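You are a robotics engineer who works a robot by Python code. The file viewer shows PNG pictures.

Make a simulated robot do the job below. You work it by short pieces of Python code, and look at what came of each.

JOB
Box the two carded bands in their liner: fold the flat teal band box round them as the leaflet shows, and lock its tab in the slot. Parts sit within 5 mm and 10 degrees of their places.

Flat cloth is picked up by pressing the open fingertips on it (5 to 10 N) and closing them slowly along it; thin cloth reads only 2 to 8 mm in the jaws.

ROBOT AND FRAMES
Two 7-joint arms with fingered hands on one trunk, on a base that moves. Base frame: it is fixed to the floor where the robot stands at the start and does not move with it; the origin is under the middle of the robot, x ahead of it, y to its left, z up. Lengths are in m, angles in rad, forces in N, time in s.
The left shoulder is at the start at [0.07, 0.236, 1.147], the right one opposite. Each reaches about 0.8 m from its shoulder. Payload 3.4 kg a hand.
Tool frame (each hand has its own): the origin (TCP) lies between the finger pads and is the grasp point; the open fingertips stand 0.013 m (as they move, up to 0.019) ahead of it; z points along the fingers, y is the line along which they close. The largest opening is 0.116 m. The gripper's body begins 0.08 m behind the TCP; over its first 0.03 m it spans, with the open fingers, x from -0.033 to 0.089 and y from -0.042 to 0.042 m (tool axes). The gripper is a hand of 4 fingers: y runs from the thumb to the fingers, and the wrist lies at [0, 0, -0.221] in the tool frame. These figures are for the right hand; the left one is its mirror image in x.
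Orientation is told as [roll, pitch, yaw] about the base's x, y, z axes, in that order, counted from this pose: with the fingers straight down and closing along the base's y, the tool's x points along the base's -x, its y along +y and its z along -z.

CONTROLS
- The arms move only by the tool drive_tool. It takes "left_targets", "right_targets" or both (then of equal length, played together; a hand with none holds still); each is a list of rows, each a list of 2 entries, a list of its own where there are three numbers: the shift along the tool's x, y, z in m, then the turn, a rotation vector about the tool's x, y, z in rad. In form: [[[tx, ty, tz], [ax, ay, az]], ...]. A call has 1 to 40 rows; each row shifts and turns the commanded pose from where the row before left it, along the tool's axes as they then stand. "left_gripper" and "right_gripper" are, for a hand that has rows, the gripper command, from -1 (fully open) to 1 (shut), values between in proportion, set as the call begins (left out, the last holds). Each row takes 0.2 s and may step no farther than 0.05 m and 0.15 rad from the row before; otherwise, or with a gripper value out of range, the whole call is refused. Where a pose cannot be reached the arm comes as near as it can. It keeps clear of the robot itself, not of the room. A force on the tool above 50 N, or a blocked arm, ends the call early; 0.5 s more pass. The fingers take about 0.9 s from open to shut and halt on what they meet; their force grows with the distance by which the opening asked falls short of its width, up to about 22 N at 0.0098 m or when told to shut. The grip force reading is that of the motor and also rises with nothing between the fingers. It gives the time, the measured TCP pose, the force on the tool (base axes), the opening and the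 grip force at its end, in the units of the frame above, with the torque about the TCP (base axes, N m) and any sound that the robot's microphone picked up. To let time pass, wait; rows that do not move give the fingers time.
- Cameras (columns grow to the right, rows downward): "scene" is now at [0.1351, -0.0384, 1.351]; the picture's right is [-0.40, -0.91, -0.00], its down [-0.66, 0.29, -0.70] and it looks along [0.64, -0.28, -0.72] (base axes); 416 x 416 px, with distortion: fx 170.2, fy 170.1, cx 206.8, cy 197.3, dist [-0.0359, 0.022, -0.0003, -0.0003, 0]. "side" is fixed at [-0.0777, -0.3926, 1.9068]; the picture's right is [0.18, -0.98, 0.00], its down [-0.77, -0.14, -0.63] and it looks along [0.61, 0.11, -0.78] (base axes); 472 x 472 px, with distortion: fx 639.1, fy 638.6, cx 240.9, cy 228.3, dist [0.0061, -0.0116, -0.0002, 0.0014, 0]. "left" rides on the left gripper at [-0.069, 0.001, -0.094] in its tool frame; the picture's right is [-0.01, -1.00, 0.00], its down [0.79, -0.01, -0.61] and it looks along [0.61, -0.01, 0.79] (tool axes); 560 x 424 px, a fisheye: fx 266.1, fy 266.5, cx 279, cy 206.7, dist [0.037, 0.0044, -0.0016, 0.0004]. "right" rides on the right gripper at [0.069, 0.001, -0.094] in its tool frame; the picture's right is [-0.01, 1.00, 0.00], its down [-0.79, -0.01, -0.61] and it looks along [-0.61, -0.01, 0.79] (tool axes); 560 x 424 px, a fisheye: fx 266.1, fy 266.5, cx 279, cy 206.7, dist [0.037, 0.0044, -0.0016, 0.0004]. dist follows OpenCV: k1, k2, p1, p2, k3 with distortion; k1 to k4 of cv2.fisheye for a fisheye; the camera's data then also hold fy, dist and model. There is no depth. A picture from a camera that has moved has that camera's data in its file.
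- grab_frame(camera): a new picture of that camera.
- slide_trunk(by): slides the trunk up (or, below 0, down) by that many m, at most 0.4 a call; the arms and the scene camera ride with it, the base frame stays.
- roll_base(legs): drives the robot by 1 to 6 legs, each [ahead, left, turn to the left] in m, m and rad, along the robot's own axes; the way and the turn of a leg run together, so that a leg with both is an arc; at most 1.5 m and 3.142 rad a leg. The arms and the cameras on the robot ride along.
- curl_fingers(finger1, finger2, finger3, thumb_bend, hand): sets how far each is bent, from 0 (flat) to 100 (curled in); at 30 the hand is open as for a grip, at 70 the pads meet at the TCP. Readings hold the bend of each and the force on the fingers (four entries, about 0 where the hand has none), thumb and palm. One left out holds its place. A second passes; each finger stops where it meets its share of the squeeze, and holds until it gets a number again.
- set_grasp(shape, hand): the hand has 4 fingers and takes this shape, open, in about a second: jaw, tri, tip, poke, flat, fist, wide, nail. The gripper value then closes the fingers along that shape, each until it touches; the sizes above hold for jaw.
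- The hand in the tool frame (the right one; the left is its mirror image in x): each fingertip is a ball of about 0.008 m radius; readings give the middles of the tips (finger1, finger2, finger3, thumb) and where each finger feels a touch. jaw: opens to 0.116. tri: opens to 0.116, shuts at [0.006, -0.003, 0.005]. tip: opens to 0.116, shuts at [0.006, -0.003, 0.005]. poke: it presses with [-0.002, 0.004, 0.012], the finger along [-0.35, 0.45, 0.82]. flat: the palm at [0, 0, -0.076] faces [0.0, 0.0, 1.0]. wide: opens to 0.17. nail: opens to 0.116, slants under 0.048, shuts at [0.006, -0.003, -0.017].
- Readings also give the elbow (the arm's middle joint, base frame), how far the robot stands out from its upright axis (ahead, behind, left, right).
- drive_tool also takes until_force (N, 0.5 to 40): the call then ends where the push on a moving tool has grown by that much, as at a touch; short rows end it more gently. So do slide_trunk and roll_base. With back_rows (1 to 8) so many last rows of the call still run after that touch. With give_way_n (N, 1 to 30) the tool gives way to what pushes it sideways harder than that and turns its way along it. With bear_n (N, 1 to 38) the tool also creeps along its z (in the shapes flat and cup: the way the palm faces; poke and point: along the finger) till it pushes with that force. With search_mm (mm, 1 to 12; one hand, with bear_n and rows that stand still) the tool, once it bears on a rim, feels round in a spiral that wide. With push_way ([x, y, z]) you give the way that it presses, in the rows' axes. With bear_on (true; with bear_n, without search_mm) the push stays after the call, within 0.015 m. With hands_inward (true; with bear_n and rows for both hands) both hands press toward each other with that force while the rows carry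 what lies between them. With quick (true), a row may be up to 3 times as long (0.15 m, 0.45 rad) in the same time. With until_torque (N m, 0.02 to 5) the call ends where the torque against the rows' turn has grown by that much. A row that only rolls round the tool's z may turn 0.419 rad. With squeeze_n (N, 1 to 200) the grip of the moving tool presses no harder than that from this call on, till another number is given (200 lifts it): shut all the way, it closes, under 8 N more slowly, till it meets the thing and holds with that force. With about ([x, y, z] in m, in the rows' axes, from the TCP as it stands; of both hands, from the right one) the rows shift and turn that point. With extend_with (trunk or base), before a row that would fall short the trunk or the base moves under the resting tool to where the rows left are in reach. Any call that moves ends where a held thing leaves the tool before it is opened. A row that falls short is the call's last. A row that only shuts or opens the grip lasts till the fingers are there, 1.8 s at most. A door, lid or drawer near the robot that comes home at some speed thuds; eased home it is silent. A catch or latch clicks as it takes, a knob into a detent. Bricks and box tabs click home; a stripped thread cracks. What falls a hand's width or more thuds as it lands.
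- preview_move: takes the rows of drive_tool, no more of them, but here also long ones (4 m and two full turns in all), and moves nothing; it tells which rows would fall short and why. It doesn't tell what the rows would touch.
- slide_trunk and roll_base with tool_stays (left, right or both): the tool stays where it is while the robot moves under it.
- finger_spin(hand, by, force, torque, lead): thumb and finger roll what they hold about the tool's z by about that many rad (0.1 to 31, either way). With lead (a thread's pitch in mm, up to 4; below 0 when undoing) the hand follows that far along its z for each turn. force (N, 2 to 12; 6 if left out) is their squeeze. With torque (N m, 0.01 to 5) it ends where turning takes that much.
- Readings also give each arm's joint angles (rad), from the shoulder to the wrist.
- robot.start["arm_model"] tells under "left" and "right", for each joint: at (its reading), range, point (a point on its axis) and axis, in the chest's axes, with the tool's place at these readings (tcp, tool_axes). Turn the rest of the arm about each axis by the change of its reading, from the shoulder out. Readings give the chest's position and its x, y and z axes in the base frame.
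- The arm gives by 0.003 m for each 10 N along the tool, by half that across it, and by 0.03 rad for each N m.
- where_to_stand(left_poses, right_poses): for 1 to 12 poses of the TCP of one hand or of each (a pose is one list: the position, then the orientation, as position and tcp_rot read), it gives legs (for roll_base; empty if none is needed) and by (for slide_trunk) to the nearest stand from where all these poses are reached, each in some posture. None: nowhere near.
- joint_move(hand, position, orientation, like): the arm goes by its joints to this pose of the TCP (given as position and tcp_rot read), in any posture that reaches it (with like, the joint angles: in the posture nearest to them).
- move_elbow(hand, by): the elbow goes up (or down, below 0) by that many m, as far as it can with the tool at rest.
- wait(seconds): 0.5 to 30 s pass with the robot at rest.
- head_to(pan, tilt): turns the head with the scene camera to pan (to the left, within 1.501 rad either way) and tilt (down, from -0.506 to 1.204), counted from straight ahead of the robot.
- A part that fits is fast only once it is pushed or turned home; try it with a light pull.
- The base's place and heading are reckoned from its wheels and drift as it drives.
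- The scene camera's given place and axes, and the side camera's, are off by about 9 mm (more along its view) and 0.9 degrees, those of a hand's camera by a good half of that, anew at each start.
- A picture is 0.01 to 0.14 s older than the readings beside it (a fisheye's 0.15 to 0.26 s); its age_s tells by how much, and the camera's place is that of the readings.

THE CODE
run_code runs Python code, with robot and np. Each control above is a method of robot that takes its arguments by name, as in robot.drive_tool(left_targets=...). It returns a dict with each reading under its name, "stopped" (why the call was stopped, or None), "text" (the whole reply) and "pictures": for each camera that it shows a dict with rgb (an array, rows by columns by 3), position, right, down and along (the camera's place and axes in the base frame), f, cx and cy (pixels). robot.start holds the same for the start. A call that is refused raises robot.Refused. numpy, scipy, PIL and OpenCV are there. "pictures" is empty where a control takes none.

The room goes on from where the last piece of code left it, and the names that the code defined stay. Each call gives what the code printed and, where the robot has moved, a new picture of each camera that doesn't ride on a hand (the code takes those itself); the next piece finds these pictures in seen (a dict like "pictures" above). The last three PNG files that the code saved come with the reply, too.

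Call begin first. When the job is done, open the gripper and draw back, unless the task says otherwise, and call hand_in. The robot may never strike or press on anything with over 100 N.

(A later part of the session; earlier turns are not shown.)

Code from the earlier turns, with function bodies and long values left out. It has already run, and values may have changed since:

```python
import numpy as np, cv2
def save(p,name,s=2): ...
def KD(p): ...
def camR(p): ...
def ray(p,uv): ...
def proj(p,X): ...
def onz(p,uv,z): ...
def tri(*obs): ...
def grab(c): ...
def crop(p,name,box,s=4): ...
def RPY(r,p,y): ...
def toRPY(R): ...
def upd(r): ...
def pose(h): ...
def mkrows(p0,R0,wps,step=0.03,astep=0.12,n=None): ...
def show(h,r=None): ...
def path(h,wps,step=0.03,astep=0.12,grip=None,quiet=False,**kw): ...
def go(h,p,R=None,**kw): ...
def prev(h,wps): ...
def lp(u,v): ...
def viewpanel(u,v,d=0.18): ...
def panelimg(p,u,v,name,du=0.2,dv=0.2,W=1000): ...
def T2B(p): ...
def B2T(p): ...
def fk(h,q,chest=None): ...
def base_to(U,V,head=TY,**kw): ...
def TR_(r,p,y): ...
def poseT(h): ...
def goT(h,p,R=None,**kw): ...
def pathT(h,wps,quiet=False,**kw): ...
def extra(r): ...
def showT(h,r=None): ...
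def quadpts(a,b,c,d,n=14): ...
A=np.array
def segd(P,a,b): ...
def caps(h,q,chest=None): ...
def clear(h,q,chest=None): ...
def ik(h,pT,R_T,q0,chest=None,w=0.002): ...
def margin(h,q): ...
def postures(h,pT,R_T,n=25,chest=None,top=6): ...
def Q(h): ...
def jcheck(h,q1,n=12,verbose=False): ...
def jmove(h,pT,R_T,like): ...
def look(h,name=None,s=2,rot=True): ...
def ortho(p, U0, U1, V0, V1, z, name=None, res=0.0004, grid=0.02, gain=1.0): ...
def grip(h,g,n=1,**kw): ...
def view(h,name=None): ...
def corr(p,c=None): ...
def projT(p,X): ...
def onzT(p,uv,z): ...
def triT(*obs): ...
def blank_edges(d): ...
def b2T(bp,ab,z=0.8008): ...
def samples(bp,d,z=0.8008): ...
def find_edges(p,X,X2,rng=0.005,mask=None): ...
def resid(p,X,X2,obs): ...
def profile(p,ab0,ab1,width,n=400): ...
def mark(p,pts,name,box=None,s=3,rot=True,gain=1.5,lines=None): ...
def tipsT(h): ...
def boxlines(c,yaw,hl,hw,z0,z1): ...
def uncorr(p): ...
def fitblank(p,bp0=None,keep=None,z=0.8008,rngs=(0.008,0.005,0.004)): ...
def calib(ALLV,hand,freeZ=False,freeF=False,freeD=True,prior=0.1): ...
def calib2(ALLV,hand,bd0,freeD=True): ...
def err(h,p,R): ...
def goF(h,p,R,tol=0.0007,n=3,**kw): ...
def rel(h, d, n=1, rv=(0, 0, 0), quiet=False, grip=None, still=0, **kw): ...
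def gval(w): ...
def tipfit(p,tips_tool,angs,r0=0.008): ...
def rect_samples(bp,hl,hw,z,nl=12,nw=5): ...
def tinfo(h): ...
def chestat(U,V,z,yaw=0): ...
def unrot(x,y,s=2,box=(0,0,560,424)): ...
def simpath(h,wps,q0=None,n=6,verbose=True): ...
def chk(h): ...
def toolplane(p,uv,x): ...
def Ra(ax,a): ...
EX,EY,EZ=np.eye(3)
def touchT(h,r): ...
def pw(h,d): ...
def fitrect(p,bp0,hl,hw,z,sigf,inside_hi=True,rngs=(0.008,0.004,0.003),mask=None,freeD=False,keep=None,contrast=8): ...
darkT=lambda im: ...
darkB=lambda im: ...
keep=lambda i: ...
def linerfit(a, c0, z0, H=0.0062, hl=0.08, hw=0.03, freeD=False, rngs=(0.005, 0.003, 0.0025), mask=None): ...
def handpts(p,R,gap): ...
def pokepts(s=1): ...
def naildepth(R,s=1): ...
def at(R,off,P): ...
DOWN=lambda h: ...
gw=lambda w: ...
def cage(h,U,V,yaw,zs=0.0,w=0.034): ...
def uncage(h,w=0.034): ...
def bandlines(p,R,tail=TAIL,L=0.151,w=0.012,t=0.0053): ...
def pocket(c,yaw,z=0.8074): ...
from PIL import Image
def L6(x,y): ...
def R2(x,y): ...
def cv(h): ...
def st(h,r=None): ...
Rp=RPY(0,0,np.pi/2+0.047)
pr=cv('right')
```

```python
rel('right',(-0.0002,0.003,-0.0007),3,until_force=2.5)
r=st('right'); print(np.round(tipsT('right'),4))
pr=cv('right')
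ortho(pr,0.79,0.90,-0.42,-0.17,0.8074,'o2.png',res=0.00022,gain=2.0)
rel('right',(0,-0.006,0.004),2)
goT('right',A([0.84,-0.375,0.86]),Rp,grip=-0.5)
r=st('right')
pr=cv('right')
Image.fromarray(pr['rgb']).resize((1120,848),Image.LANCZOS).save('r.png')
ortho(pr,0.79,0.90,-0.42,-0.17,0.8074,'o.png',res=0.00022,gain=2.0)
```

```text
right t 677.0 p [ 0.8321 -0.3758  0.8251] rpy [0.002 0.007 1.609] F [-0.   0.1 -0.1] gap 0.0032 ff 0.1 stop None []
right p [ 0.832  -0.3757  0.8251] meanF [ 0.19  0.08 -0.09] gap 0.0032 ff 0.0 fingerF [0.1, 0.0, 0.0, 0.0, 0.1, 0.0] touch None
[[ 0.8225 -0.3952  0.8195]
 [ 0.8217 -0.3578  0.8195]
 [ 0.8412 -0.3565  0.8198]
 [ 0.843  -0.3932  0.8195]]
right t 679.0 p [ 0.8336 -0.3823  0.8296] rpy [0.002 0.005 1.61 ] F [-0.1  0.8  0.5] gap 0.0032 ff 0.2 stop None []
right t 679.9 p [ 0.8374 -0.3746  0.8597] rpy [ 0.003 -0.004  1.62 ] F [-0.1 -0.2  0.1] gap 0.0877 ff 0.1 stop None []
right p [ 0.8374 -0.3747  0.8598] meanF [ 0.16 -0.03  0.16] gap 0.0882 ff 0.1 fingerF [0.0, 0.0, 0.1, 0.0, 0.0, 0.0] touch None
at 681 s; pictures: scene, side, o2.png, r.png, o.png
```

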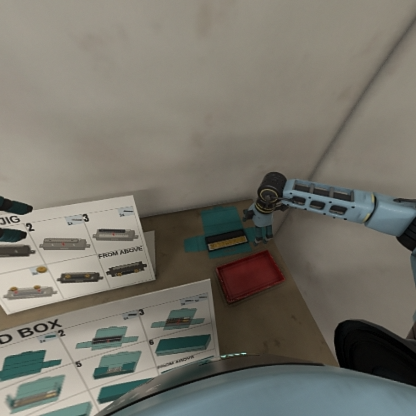

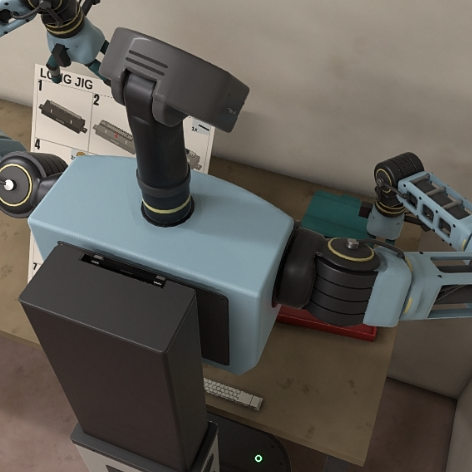

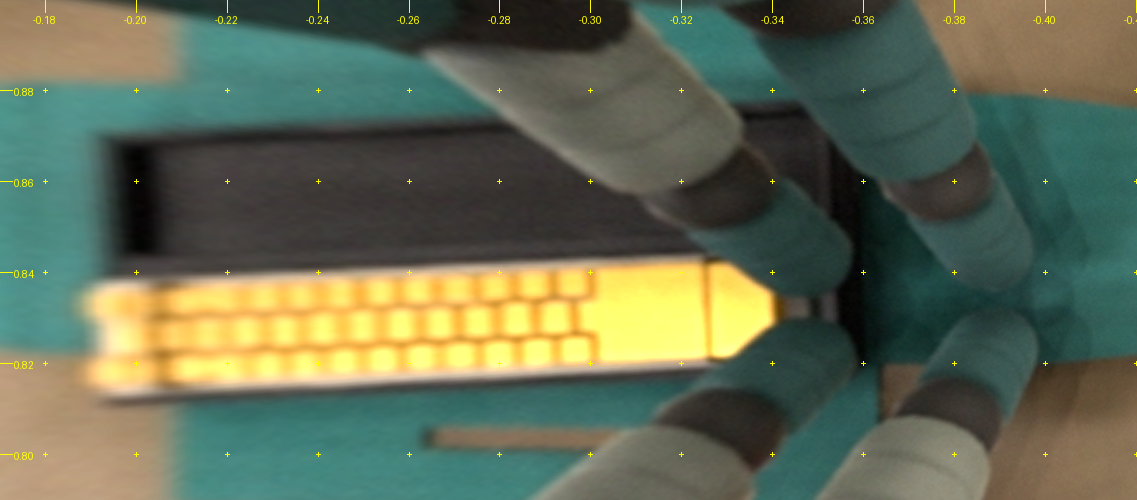

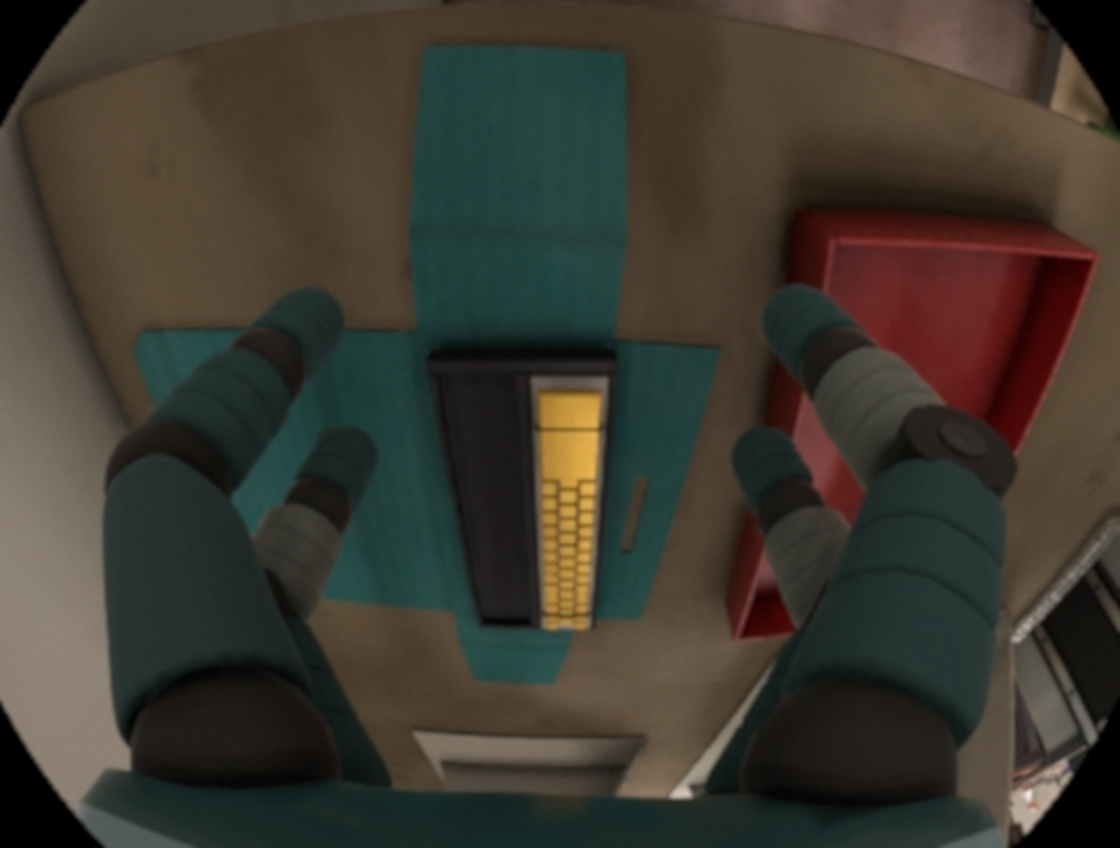

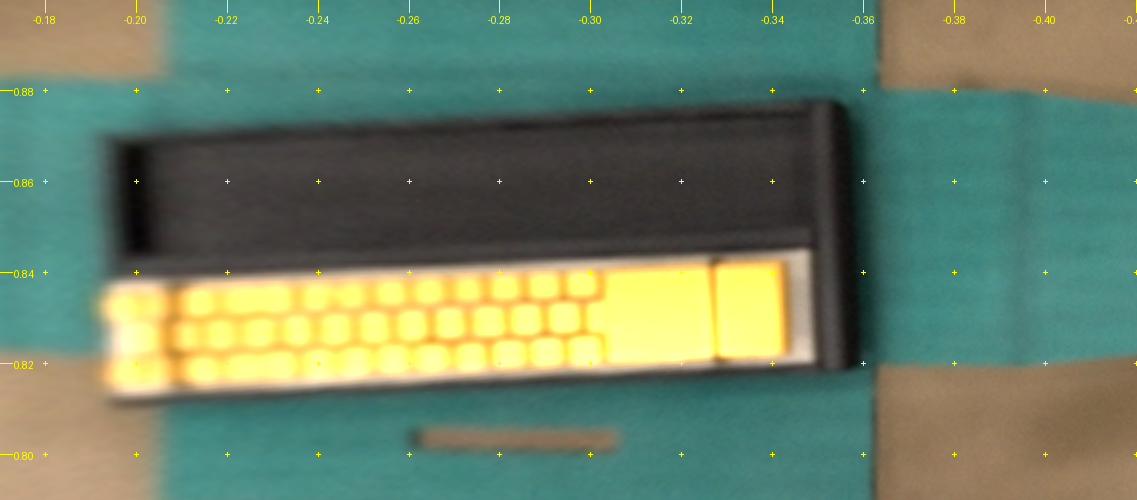

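```python
goT('right',A([0.82,-0.38,0.95]),RPY(0,0,np.pi/2),grip=-1)
r=base_to(0.08,-0.07)
r=st('right'); print(r['robot x, y, heading'], B2T(A([*r['robot x, y, heading'][:2],0])), poseT('left')[0], r['right_joint angles'], B2T(A(r['right_elbow'])))
pr=cv('right'); pl=cv('left')
Image.fromarray(pr['rgb']).resize((1120,848),Image.LANCZOS).save('r.png')
ortho(pr,0.36,0.60,-0.42,-0.08,0.8053,'o.png',res=0.0003,gain=1.3)
```

```text
right t 682.3 p [ 0.8214 -0.3806  0.9489] rpy [-0.001 -0.005  1.572] F [-0.4  0.7  0.1] gap 0.1158 ff 0.1 stop None []
base [ 0.0896 -0.0664] -0.181 None [0.48, 0.263, 0.563, 0.548]
right p [ 0.4964 -0.3315  0.9501] meanF [-0.26 -0.17  0.19] gap 0.1158 ff 0.2 fingerF [0.1, 0.0, 0.0, 0.1, 0.1, 0.0] touch None
[0.0754, -0.0811, -0.184] [ 0.089  -0.0659  0.    ] [0.3991 0.2002 1.2263] [1.211, 1.204, -1.307, 2.098, -1.717, 1.566, 0.883] [ 0.2812 -0.5494  1.1747]
at 686 s; pictures: scene, side, r.png, o.png
```

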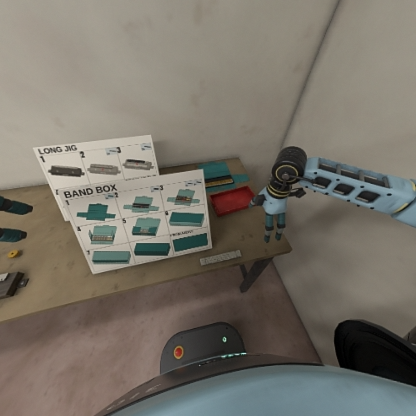

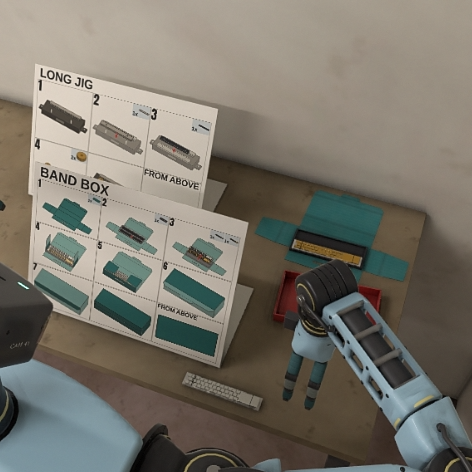

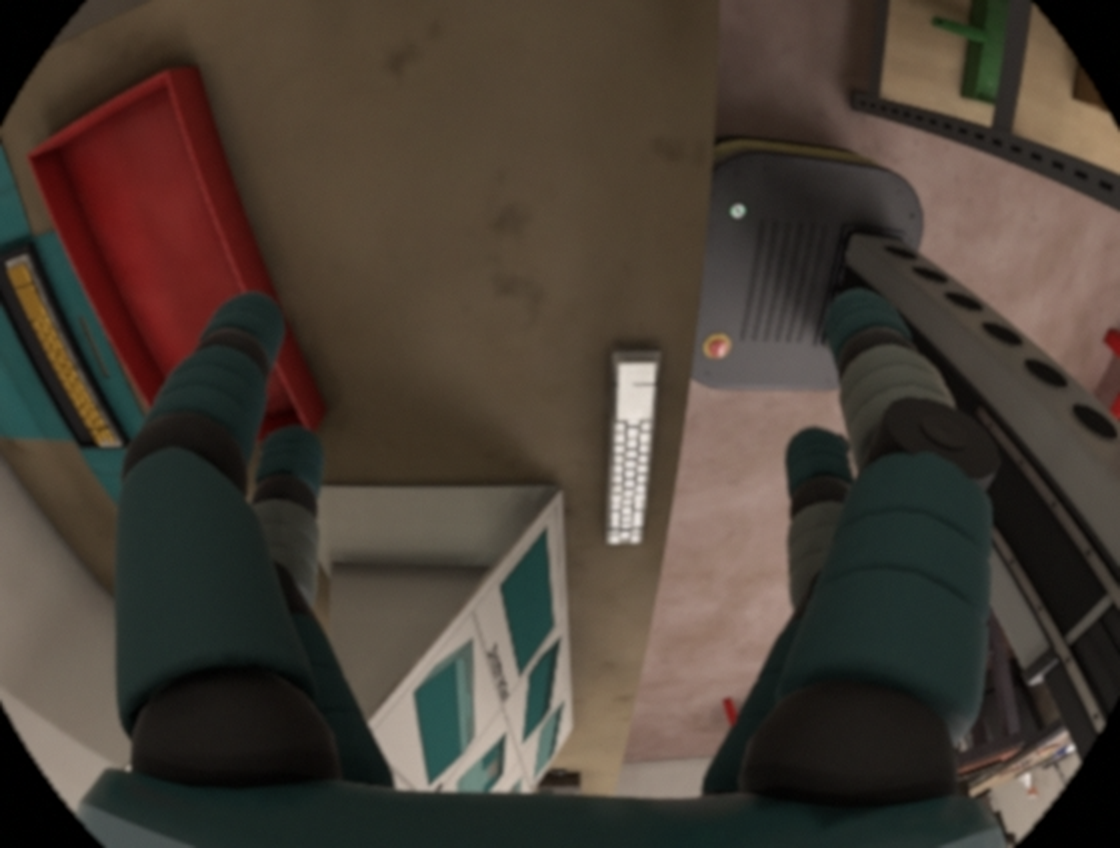

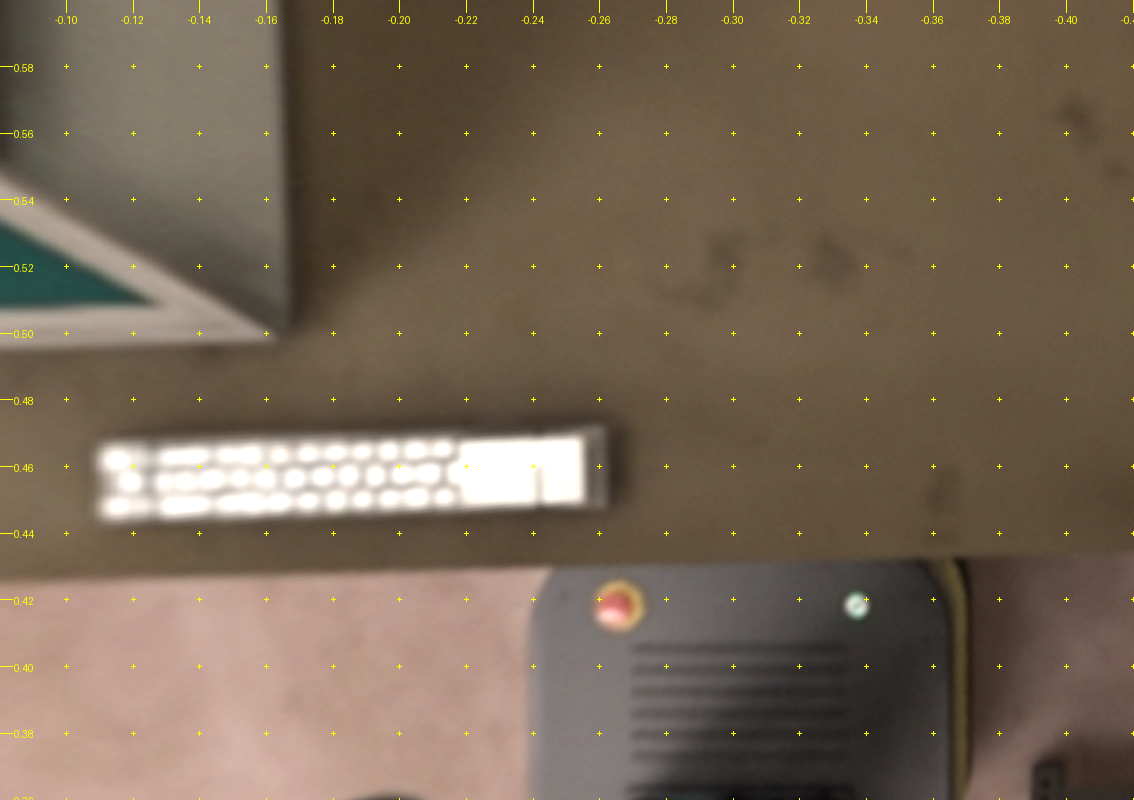

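```python
import dis,io
def src(f):
    s=io.StringIO(); dis.dis(f,file=s)
    out=[]
    for ins in dis.get_instructions(f):
        if ins.opname.startswith(('LOAD','STORE','KW_NAMES','BINARY','CALL','COMPARE')):
            a=ins.argrepr if ins.argrepr else ('()' if ins.opname.startswith('CALL') else '')
            if ins.opname.startswith('STORE'): a='=>'+a+';'
            out.append(a.replace('NULL + ','').replace('NULL|self + ','.'))
    print(f.__name__,':',' '.join(out))
for f in [cage,uncage,rel,grip,goF,goT,gval]: src(f)
```

```text
cage : RPY + NULL 0 0 np pi 2 / yaw + () =>R; goT + NULL h, U V 0.84 zs + R gval + NULL w () 200 True ('grip', 'squeeze_n', 'quiet') () grip + NULL h gval + NULL w () 1 ('n',) () goF + NULL h, U V 0.826 zs + R 2 ('n',) () rel + NULL h (0, 0, -0.016) 10 2 True ('n', 'until_force', 'quiet') () =>r; grip + NULL h 1 4 1.8 1.5 ('n', 'squeeze_n', 'bear_n') () =>r, r;
uncage : grip + NULL h gval + NULL w () 2 200 ('n', 'squeeze_n') () rel + NULL h (0, 0, 0.018) 3 ('n',) ()
rel : poseT + NULL h () =>p, R; =>rows; A + NULL d float () n / =>d, R; T A + NULL rv float () @ n / =>rv; Rot from_rotvec + NULL|self rv () as_matrix + NULL|self () =>dR; range + NULL n () =>i, rows; append + NULL|self R T d @ tolist + NULL|self () rv tolist + NULL|self () () R, dR @ =>R; rows (0, 0, 0) (0, 0, 0) still * += =>rows; h '_targets' + rows =>a; grip grip, a h '_gripper' + =>; upd + NULL robot drive_tool () a kw () () =>r; quiet showT + NULL h, r () r
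grip : upd + NULL robot drive_tool () h '_targets' + (0, 0, 0) (0, 0, 0) n * h '_gripper' + g kw () () =>r; showT + NULL h, r () r
goF : goT + NULL h, p R 'quiet' True kw () =>r; range + NULL n () =>i; r 'stopped'  err + NULL h, p R () =>e; e 0  tol bool(<) e 1  0.006 bool(<) goT + NULL h, p R True ('quiet',) () =>r; showT + NULL h, r () r
goT : pathT + NULL h, p R kw ()
gval : 1 2 w * 0.116 / -
at 686 s; pictures: none, as the robot has not moved
```

```python
cage('right',0.459,-0.226,0.03)
r=st('right'); print(np.round(tipsT('right'),4))
rel('right',(0.004,-0.07,0),12,bear_n=1.5)
rel('right',(0.03,-0.04,0),8,bear_n=1.5)
uncage('right')
goT('right',A([0.49,-0.30,0.88]),RPY(0,0,np.pi/2),grip=-0.7)
r=st('right')
pr=cv('right')
ortho(pr,0.36,0.60,-0.42,-0.12,0.8053,'o.png',res=0.0003,gain=1.0)
```

```text
right t 688.3 p [ 0.4569 -0.2242  0.8387] rpy [-0.001 -0.001  1.6  ] F [-0.1  0.4  0.3] gap 0.034 ff 0.0 stop None ['left_mean force: [0.19, -0.45, -0.34]', 'right_mean force: [0.24, -0.57, -0.44]']
right t 690.1 p [ 0.4605 -0.2252  0.8258] rpy [-0.001 -0.001  1.6  ] F [-0.7  0.2  0.9] gap 0.0344 ff 0.1 stop None []
right t 694.1 p [ 0.461  -0.2258  0.8143] rpy [-0.001 -0.001  1.6  ] F [-0.1 -0.8  0. ] gap 0.0202 ff 1.8 stop None ['left_mean force: [-0.03, -0.04, -0.3]', 'right_mean force: [0.16, -0.57, 1.75]', 'right_touch: [[0.0177, 0.012, 0.0085], [-0.0193, 0.0114, 0.0085], [-0.0177, -0.0116, 0.0087], [0.0185, -0.0116, 0.0086]]']
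right p [ 0.461  -0.2258  0.8141] meanF [ 0.16 -0.35  1.86] gap 0.0202 ff 1.6 fingerF [1.4, 1.3, 1.7, 0.0, 1.2, 0.0] touch [[0.0181, 0.0128, 0.0073], [-0.0192, 0.0114, 0.0083], [-0.0182, -0.0119, 0.0085], [0.0188, -0.0121, 0.008]]
[[ 0.4435 -0.2449  0.8091]
 [ 0.4429 -0.2078  0.8088]
 [ 0.4784 -0.2064  0.809 ]
 [ 0.4791 -0.2455  0.8108]]
right t 697.5 p [ 0.4657 -0.2957  0.814 ] rpy [-0.001 -0.001  1.6  ] F [-0.3  1.1  1.5] gap 0.0202 ff 1.4 stop None ['right_touch: [[0.0189, 0.0107, 0.008], [-0.0189, 0.0121, 0.0087], [-0.0182, -0.0129, 0.009], [0.018, -0.0126, 0.0079]]']
right t 699.8 p [ 0.496  -0.3353  0.8155] rpy [-0.001 -0.001  1.6  ] F [0.2 0.9 0.8] gap 0.0203 ff 2.0 stop None ['right_touch: [[0.0181, 0.01, 0.0083], [-0.0188, 0.0122, 0.0093], [-0.0183, -0.0121, 0.0085], [0.0187, -0.0113, 0.0076]]']
right t 701.0 p [ 0.4963 -0.336   0.8139] rpy [-0.001 -0.001  1.6  ] F [-0.1  1.1  0. ] gap 0.0346 ff 0.1 stop None ['left_mean force: [-0.13, 0.04, -0.13]', 'right_mean force: [-0.09, 0.23, 0.56]']
right t 702.0 p [ 0.4949 -0.3366  0.8319] rpy [-0.001 -0.001  1.6  ] F [-1.  -0.5 -0.7] gap 0.0346 ff 0.1 stop None []
right t 703.2 p [ 0.489  -0.2989  0.8794] rpy [-0.005  0.002  1.574] F [-0.4  0.  -0.1] gap 0.099 ff 0.1 stop None []
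right p [ 0.4892 -0.2989  0.8794] meanF [ 0.44 -0.39 -0.25] gap 0.099 ff 0.0 fingerF [0.0, 0.0, 0.0, 0.0, 0.0, 0.0] touch None
at 704 s; pictures: scene, side, o.png
```

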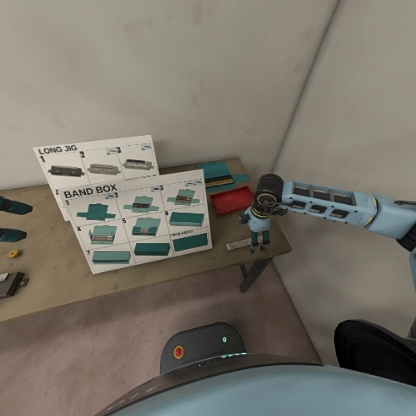

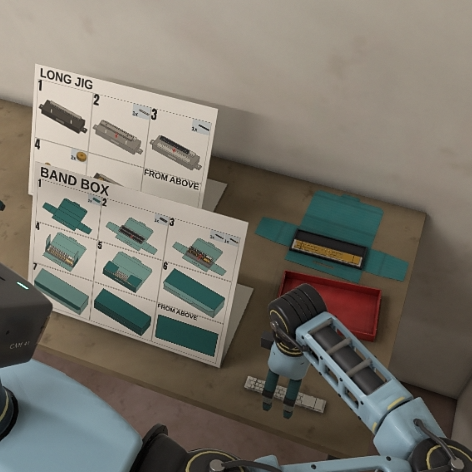

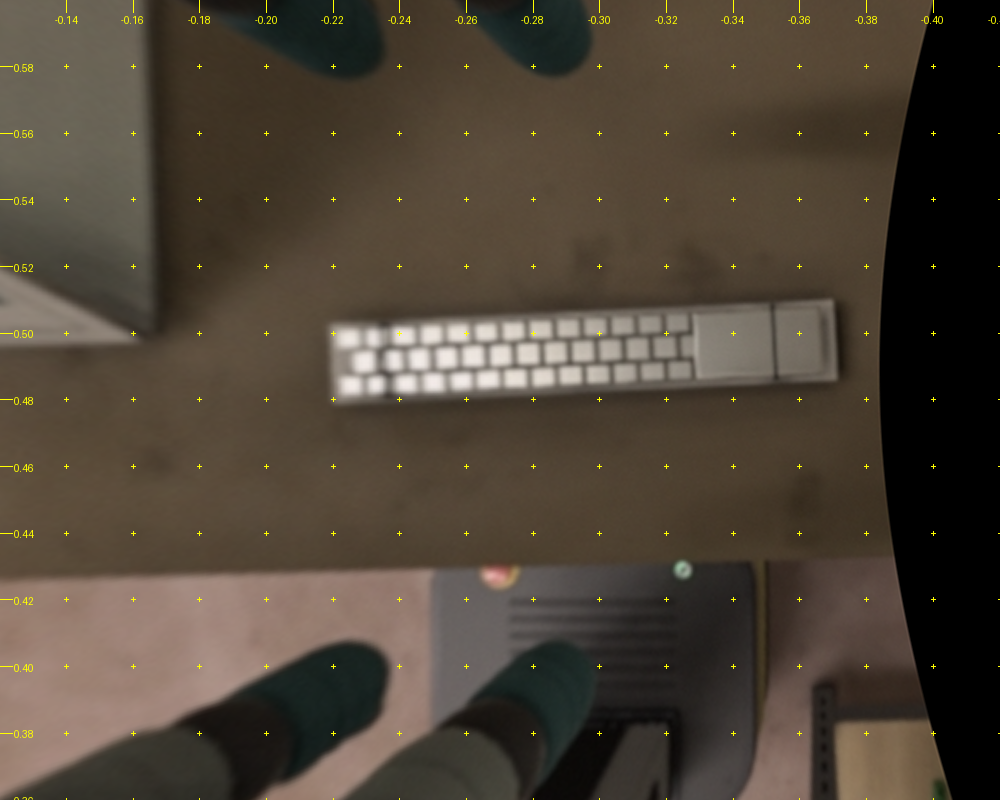

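```python
cage('right',0.4934,-0.2703,0.046)
p,R=poseT('right')
pv=robot.preview_move(right_targets=[[[0,0,0],(R.T@A([0,0,-1.595])).tolist()],[[0.07,0,0],[0,0,0]]])
print(pv['text'])
```

```text
right t 706.0 p [ 0.4933 -0.2706  0.8398] rpy [0.    0.001 1.617] F [ 0.   0.  -0.1] gap 0.0325 ff 0.0 stop None ['left_mean force: [-0.17, -0.27, -0.24]', 'right_mean force: [-0.19, 0.02, 0.08]']
right t 707.6 p [ 0.4931 -0.2704  0.8257] rpy [-0.    -0.001  1.617] F [ 0.7 -1.   0.2] gap 0.0337 ff 0.0 stop None []
right t 711.4 p [ 0.4921 -0.2709  0.8137] rpy [0.002 0.001 1.617] F [-0.7  0.3  1.2] gap 0.0191 ff 2.2 stop None ['left_mean force: [0.42, -0.06, -0.07]', 'right_mean force: [-0.55, 0.2, 2.21]', 'right_touch: [[0.0177, 0.0132, 0.0092], [-0.0186, 0.0125, 0.0081], [-0.019, -0.0127, 0.0079], [0.019, -0.0123, 0.0085]]']
every row is in reach
right fingertips at the last pose, as now bent (base frame): [[0.35, -0.325, 0.809], [0.387, -0.331, 0.809], [0.382, -0.366, 0.809], [0.344, -0.359, 0.81]]
at 711 s; pictures: scene, side
```

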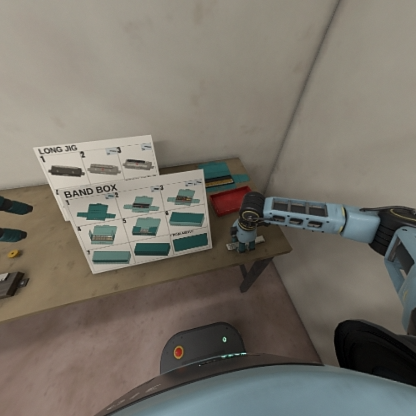

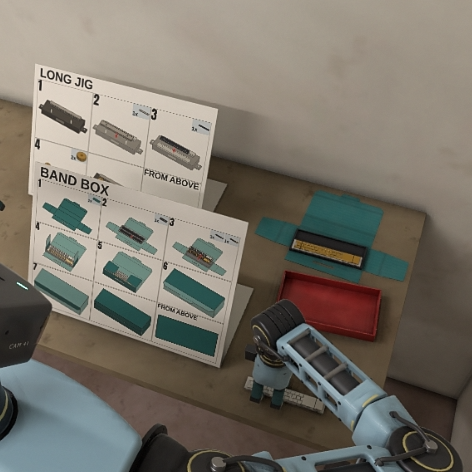

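```python
rel('right',(-0.005,-0.025,0),26,rv=(0,0,-1.595),bear_n=1.5)
r=st('right'); print(np.round(tipsT('right'),4), r['right_joint angles'])
pr=cv('right')
Image.fromarray(pr['rgb']).resize((1120,848),Image.LANCZOS).save('r.png')
ortho(pr,0.34,0.60,-0.40,-0.18,0.8053,'o.png',res=0.0003,gain=1.0)
```

```text
right t 717.1 p [ 0.4871 -0.2957  0.8144] rpy [0.005 0.001 0.027] F [0.1 0.1 1.8] gap 0.0196 ff 2.0 stop None ['right_touch: [[0.0181, 0.011, 0.0093], [-0.019, 0.0126, 0.0089], [-0.0174, -0.0116, 0.0089], [0.0188, -0.0127, 0.0075]]']
right p [ 0.4871 -0.2957  0.8144] meanF [ 0.22 -0.06  1.74] gap 0.0196 ff 1.7 fingerF [0.9, 1.5, 0.7, 0.0, 2.1, 0.0] touch [[0.018, 0.0115, 0.0096], [-0.0183, 0.0124, 0.0085], [-0.0185, -0.0113, 0.0095], [0.019, -0.0121, 0.0084]]
[[ 0.4676 -0.2796  0.8092]
 [ 0.5059 -0.2773  0.8089]
 [ 0.5066 -0.3121  0.8103]
 [ 0.4679 -0.3138  0.8103]] [0.789, 1.009, -1.236, 1.962, -2.068, 1.403, 2.471]
at 718 s; pictures: scene, side, r.png, o.png
```

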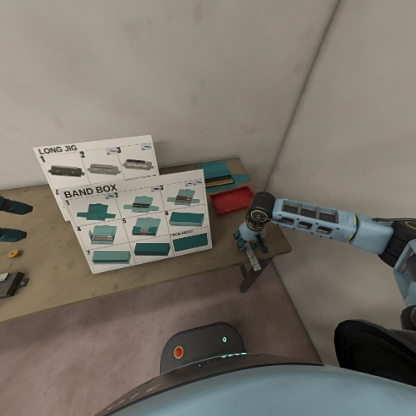

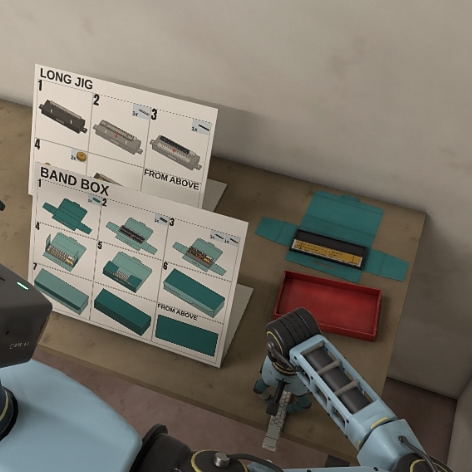

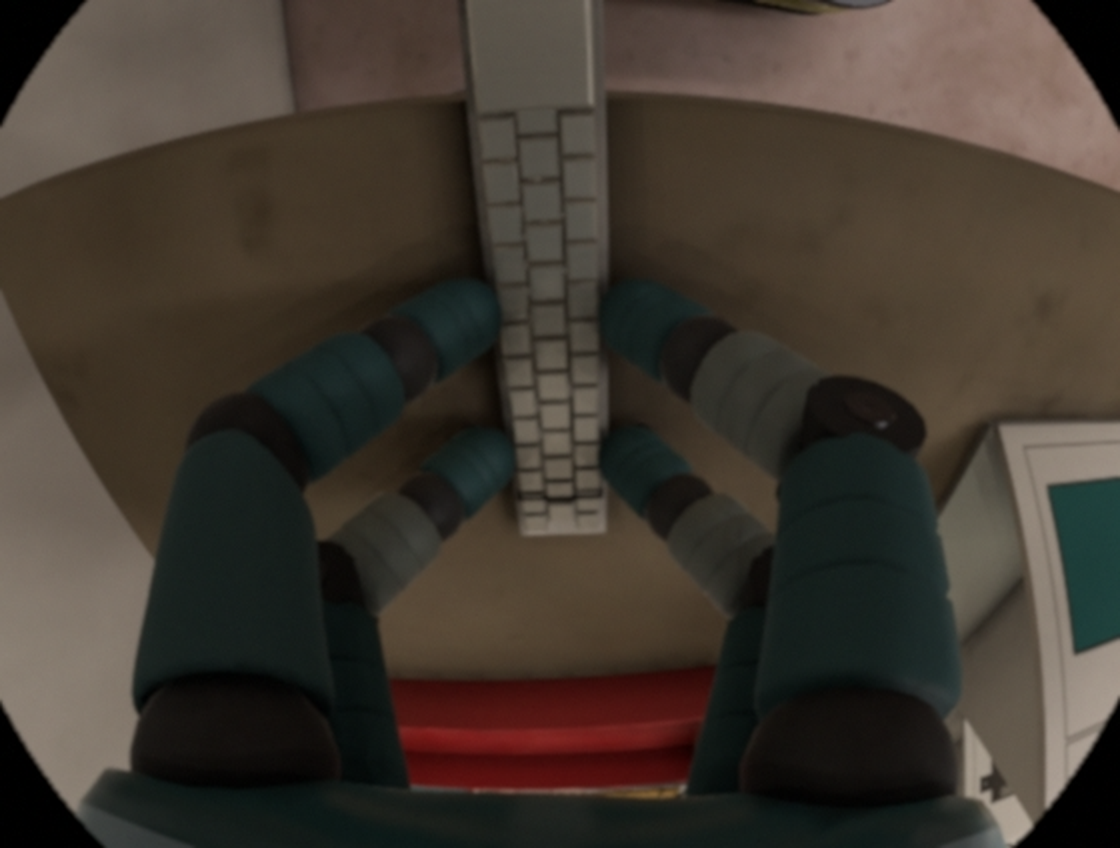

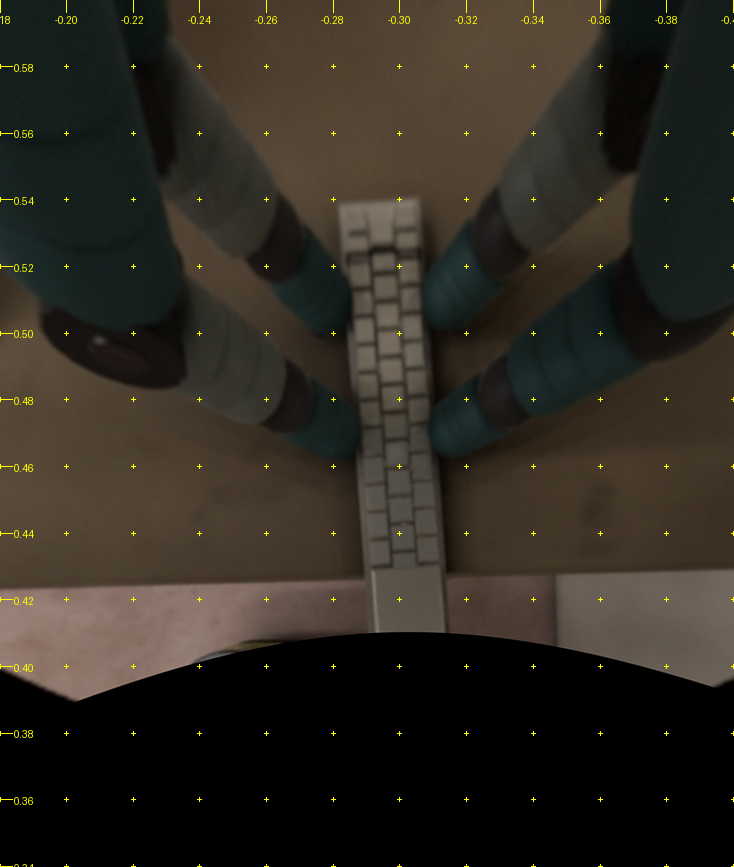

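```python
rel('right',(-0.0215,-0.001,0),7,bear_n=1.5)
uncage('right')
Rw=RPY(0,0,0.06)
goT('right',A([0.405,-0.303,0.845]),Rw,grip=gval(0.045))
r=st('right'); print(r['right_joint angles'])
pr=cv('right')
Image.fromarray(pr['rgb']).resize((1120,848),Image.LANCZOS).save('r.png')
ortho(pr,0.34,0.54,-0.38,-0.22,0.8053,'o.png',res=0.00022,gain=1.5)
```

```text
right t 720.1 p [ 0.4665 -0.2978  0.8146] rpy [ 0.005 -0.001  0.025] F [0.1 0.6 1.3] gap 0.0191 ff 1.3 stop None ['right_touch: [[0.0181, 0.0109, 0.0089], [-0.0185, 0.0118, 0.0089], [-0.0183, -0.0114, 0.0093], [0.0198, -0.0121, 0.0081]]']
right t 721.3 p [ 0.4662 -0.2974  0.8142] rpy [0.005 0.001 0.025] F [-0.7 -0.  -1. ] gap 0.0345 ff 0.1 stop None ['left_mean force: [0.0, 0.0, -0.17]', 'right_mean force: [0.12, -0.06, 0.41]']
right t 722.4 p [ 0.4668 -0.2975  0.8329] rpy [0.005 0.001 0.025] F [-0.4  0.4  0.8] gap 0.0347 ff 0.1 stop None []
right t 723.6 p [ 0.4043 -0.3008  0.8441] rpy [-0.003 -0.006  0.058] F [-0.1  0.8  0. ] gap 0.0448 ff 0.0 stop None []
right p [ 0.4039 -0.3008  0.844 ] meanF [-0.13  0.13  0.2 ] gap 0.0448 ff 0.0 fingerF [0.1, 0.1, 0.0, 0.0, 0.0, 0.1] touch None
[0.707, 1.234, -1.229, 2.328, -2.105, 1.41, 2.604]
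at 725 s; pictures: scene, side, r.png, o.png
```

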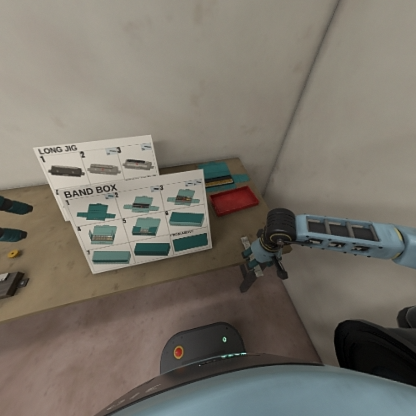

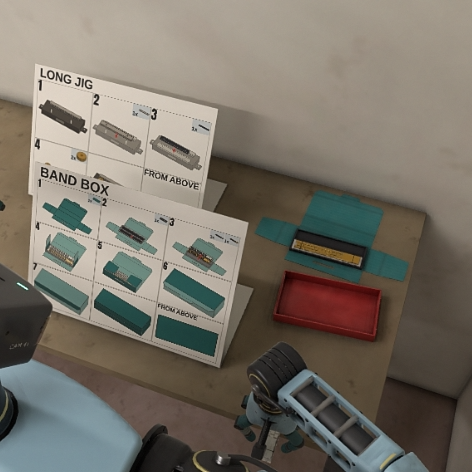

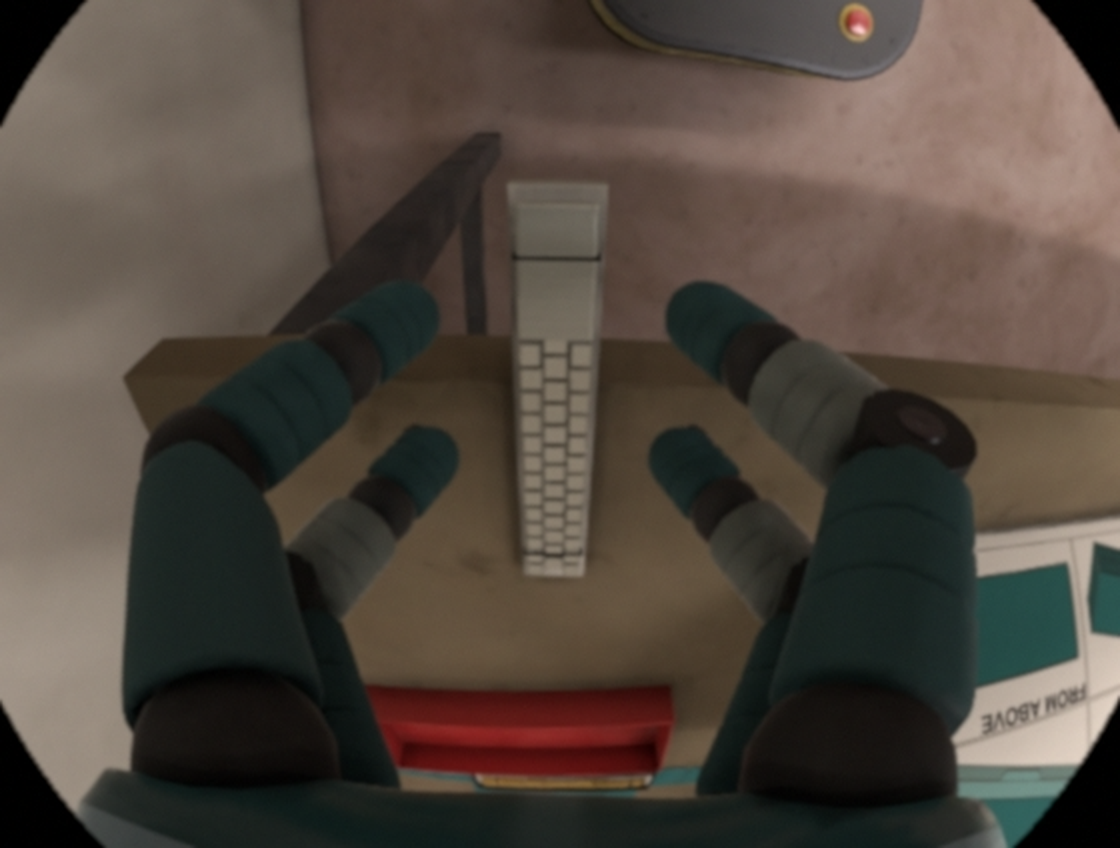

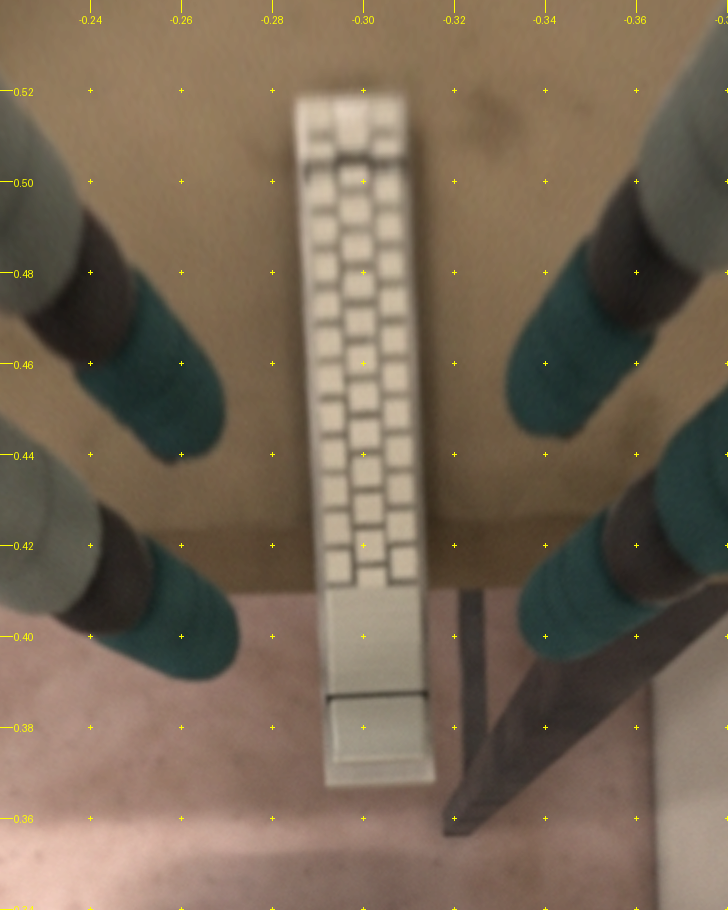

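```python
Rg=Ra(EY,0.04)@RPY(0,0,0.0445)
goT('right',A([0.397,-0.3024,0.822]),Rg,grip=gval(0.034),step=0.005)
goF('right',A([0.397,-0.3024,0.8078]),Rg,step=0.002,until_force=3,tol=0.0005)
grip('right',gval(0.028),3)
r=st('right'); print(np.round(tipsT('right'),4))
pr=cv('right')
Image.fromarray(pr['rgb']).resize((1120,848),Image.LANCZOS).save('r.png')
```

```text
right t 726.1 p [ 0.3971 -0.3045  0.8215] rpy [0.005 0.038 0.05 ] F [ 0.4  1.1 -0.7] gap 0.0339 ff 0.1 stop None []
right t 729.7 p [ 0.3971 -0.3009  0.8081] rpy [-0.003  0.045  0.041] F [-0.5  0.6 -0.9] gap 0.0339 ff 0.1 stop None []
right t 731.3 p [ 0.3968 -0.3008  0.8078] rpy [-0.001  0.045  0.041] F [-0.1  0.6  0.2] gap 0.0255 ff 0.0 stop None ['left_mean force: [0.18, 0.17, -0.03]', 'right_mean force: [0.03, -0.09, -0.08]']
right p [ 0.3968 -0.3008  0.8078] meanF [0.1  0.48 0.27] gap 0.0254 ff 0.2 fingerF [0.0, 0.0, 0.1, 0.0, 0.0, 0.1] touch None
[[ 0.377  -0.2795  0.8032]
 [ 0.4147 -0.2784  0.802 ]
 [ 0.4165 -0.3219  0.8022]
 [ 0.3796 -0.3237  0.8033]]
at 732 s; pictures: scene, side, r.png
```

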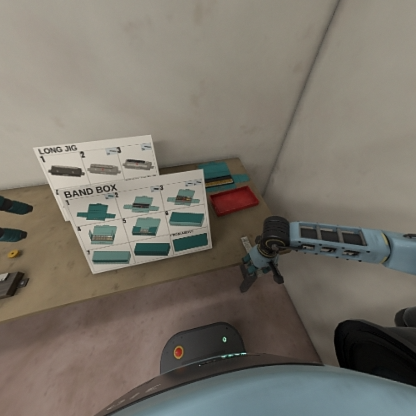

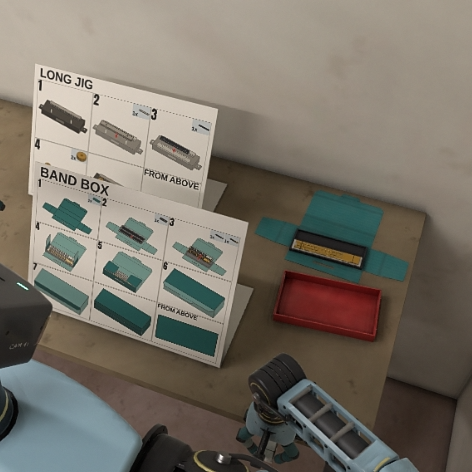

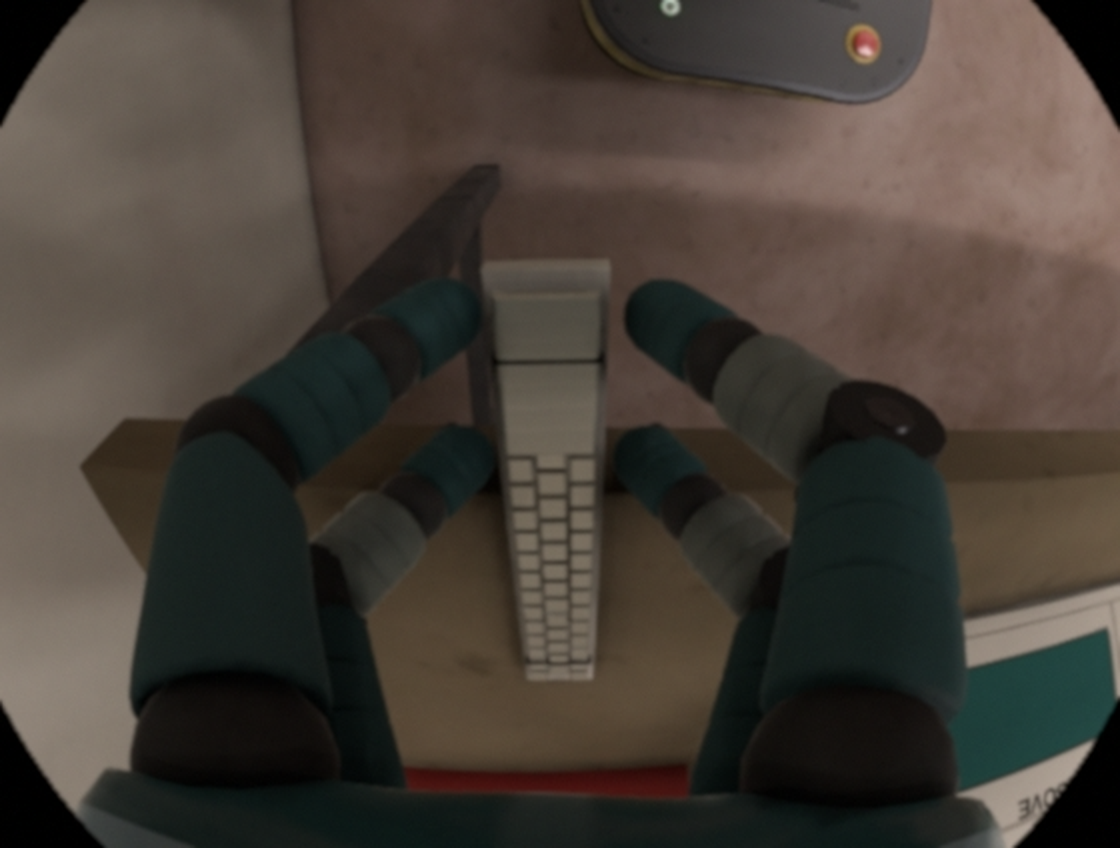

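```python
grip('right',1,8,squeeze_n=4)
r=st('right'); print(np.round(tipsT('right'),4), r['right_fingertips'])
pa=cv('right')
rel('right',(0,0,0.006),3)
r=st('right'); print(r['right_fingertips'])
pb=cv('right')
robot.wait(seconds=3); r=st('right'); print(r['right_fingertips'])
pc=cv('right')
im=np.concatenate([x['rgb'][110:360,215:335] for x in (pa,pb,pc)],1)
Image.fromarray(np.clip(im*1.5,0,255).astype(np.uint8)).resize((1260,875),Image.LANCZOS).save('r.png')
```

```text
right t 734.4 p [ 0.3968 -0.3008  0.8076] rpy [-0.001  0.045  0.041] F [ 0.4 -0.1  0.4] gap 0.0192 ff 4.1 stop None ['left_mean force: [-0.14, 0.1, -0.14]', 'right_mean force: [-0.01, 0.11, -0.08]', 'right_touch: [[0.0194, 0.0131, 0.005], [-0.0184, 0.0121, 0.0049], [-0.0185, -0.0123, 0.0044], [0.0189, -0.011, 0.0048]]']
right p [ 0.3968 -0.3008  0.8076] meanF [ 0.11 -0.01  0.23] gap 0.0192 ff 4.1 fingerF [4.4, 4.4, 3.7, 0.0, 5.0, 0.0] touch [[0.0186, 0.013, 0.0046], [-0.0178, 0.0119, 0.0048], [-0.0185, -0.0123, 0.005], [0.0184, -0.0109, 0.005]]
[[ 0.3764 -0.2824  0.8032]
 [ 0.4142 -0.282   0.8021]
 [ 0.4161 -0.3181  0.8019]
 [ 0.378  -0.3181  0.8039]] [[0.0194, 0.0192, 0.0053], [-0.0184, 0.018, 0.0047], [-0.0188, -0.0181, 0.0049], [0.0193, -0.0165, 0.0046]]
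right t 736.3 p [ 0.3965 -0.3018  0.812 ] rpy [-0.001  0.045  0.041] F [ 0.1  0.8 -1.1] gap 0.0192 ff 4.2 stop None ['right_touch: [[0.0193, 0.0127, 0.0056], [-0.0173, 0.0118, 0.0052], [-0.0192, -0.012, 0.0044], [0.0186, -0.011, 0.0045]]']
right p [ 0.3965 -0.3016  0.8123] meanF [ 0.13 -0.03 -0.86] gap 0.0192 ff 4.0 fingerF [4.6, 4.1, 3.7, 0.0, 4.9, 0.0] touch [[0.0194, 0.0134, 0.0055], [-0.0174, 0.0116, 0.0056], [-0.0189, -0.0119, 0.0051], [0.0184, -0.0113, 0.0059]]
[[0.0194, 0.0192, 0.0053], [-0.0184, 0.018, 0.0047], [-0.0188, -0.0181, 0.0049], [0.0193, -0.0165, 0.0046]]
right p [ 0.3965 -0.3016  0.8122] meanF [-0.2   0.47 -0.71] gap 0.0192 ff 4.3 fingerF [4.6, 4.1, 3.7, 0.0, 4.8, 0.0] touch [[0.02, 0.0129, 0.0059], [-0.0183, 0.0122, 0.0053], [-0.0189, -0.0124, 0.0051], [0.0196, -0.011, 0.0054]]
[[0.0194, 0.0192, 0.0053], [-0.0184, 0.018, 0.0047], [-0.0188, -0.0181, 0.0049], [0.0193, -0.0165, 0.0046]]
at 741 s; pictures: scene, side, r.png
```

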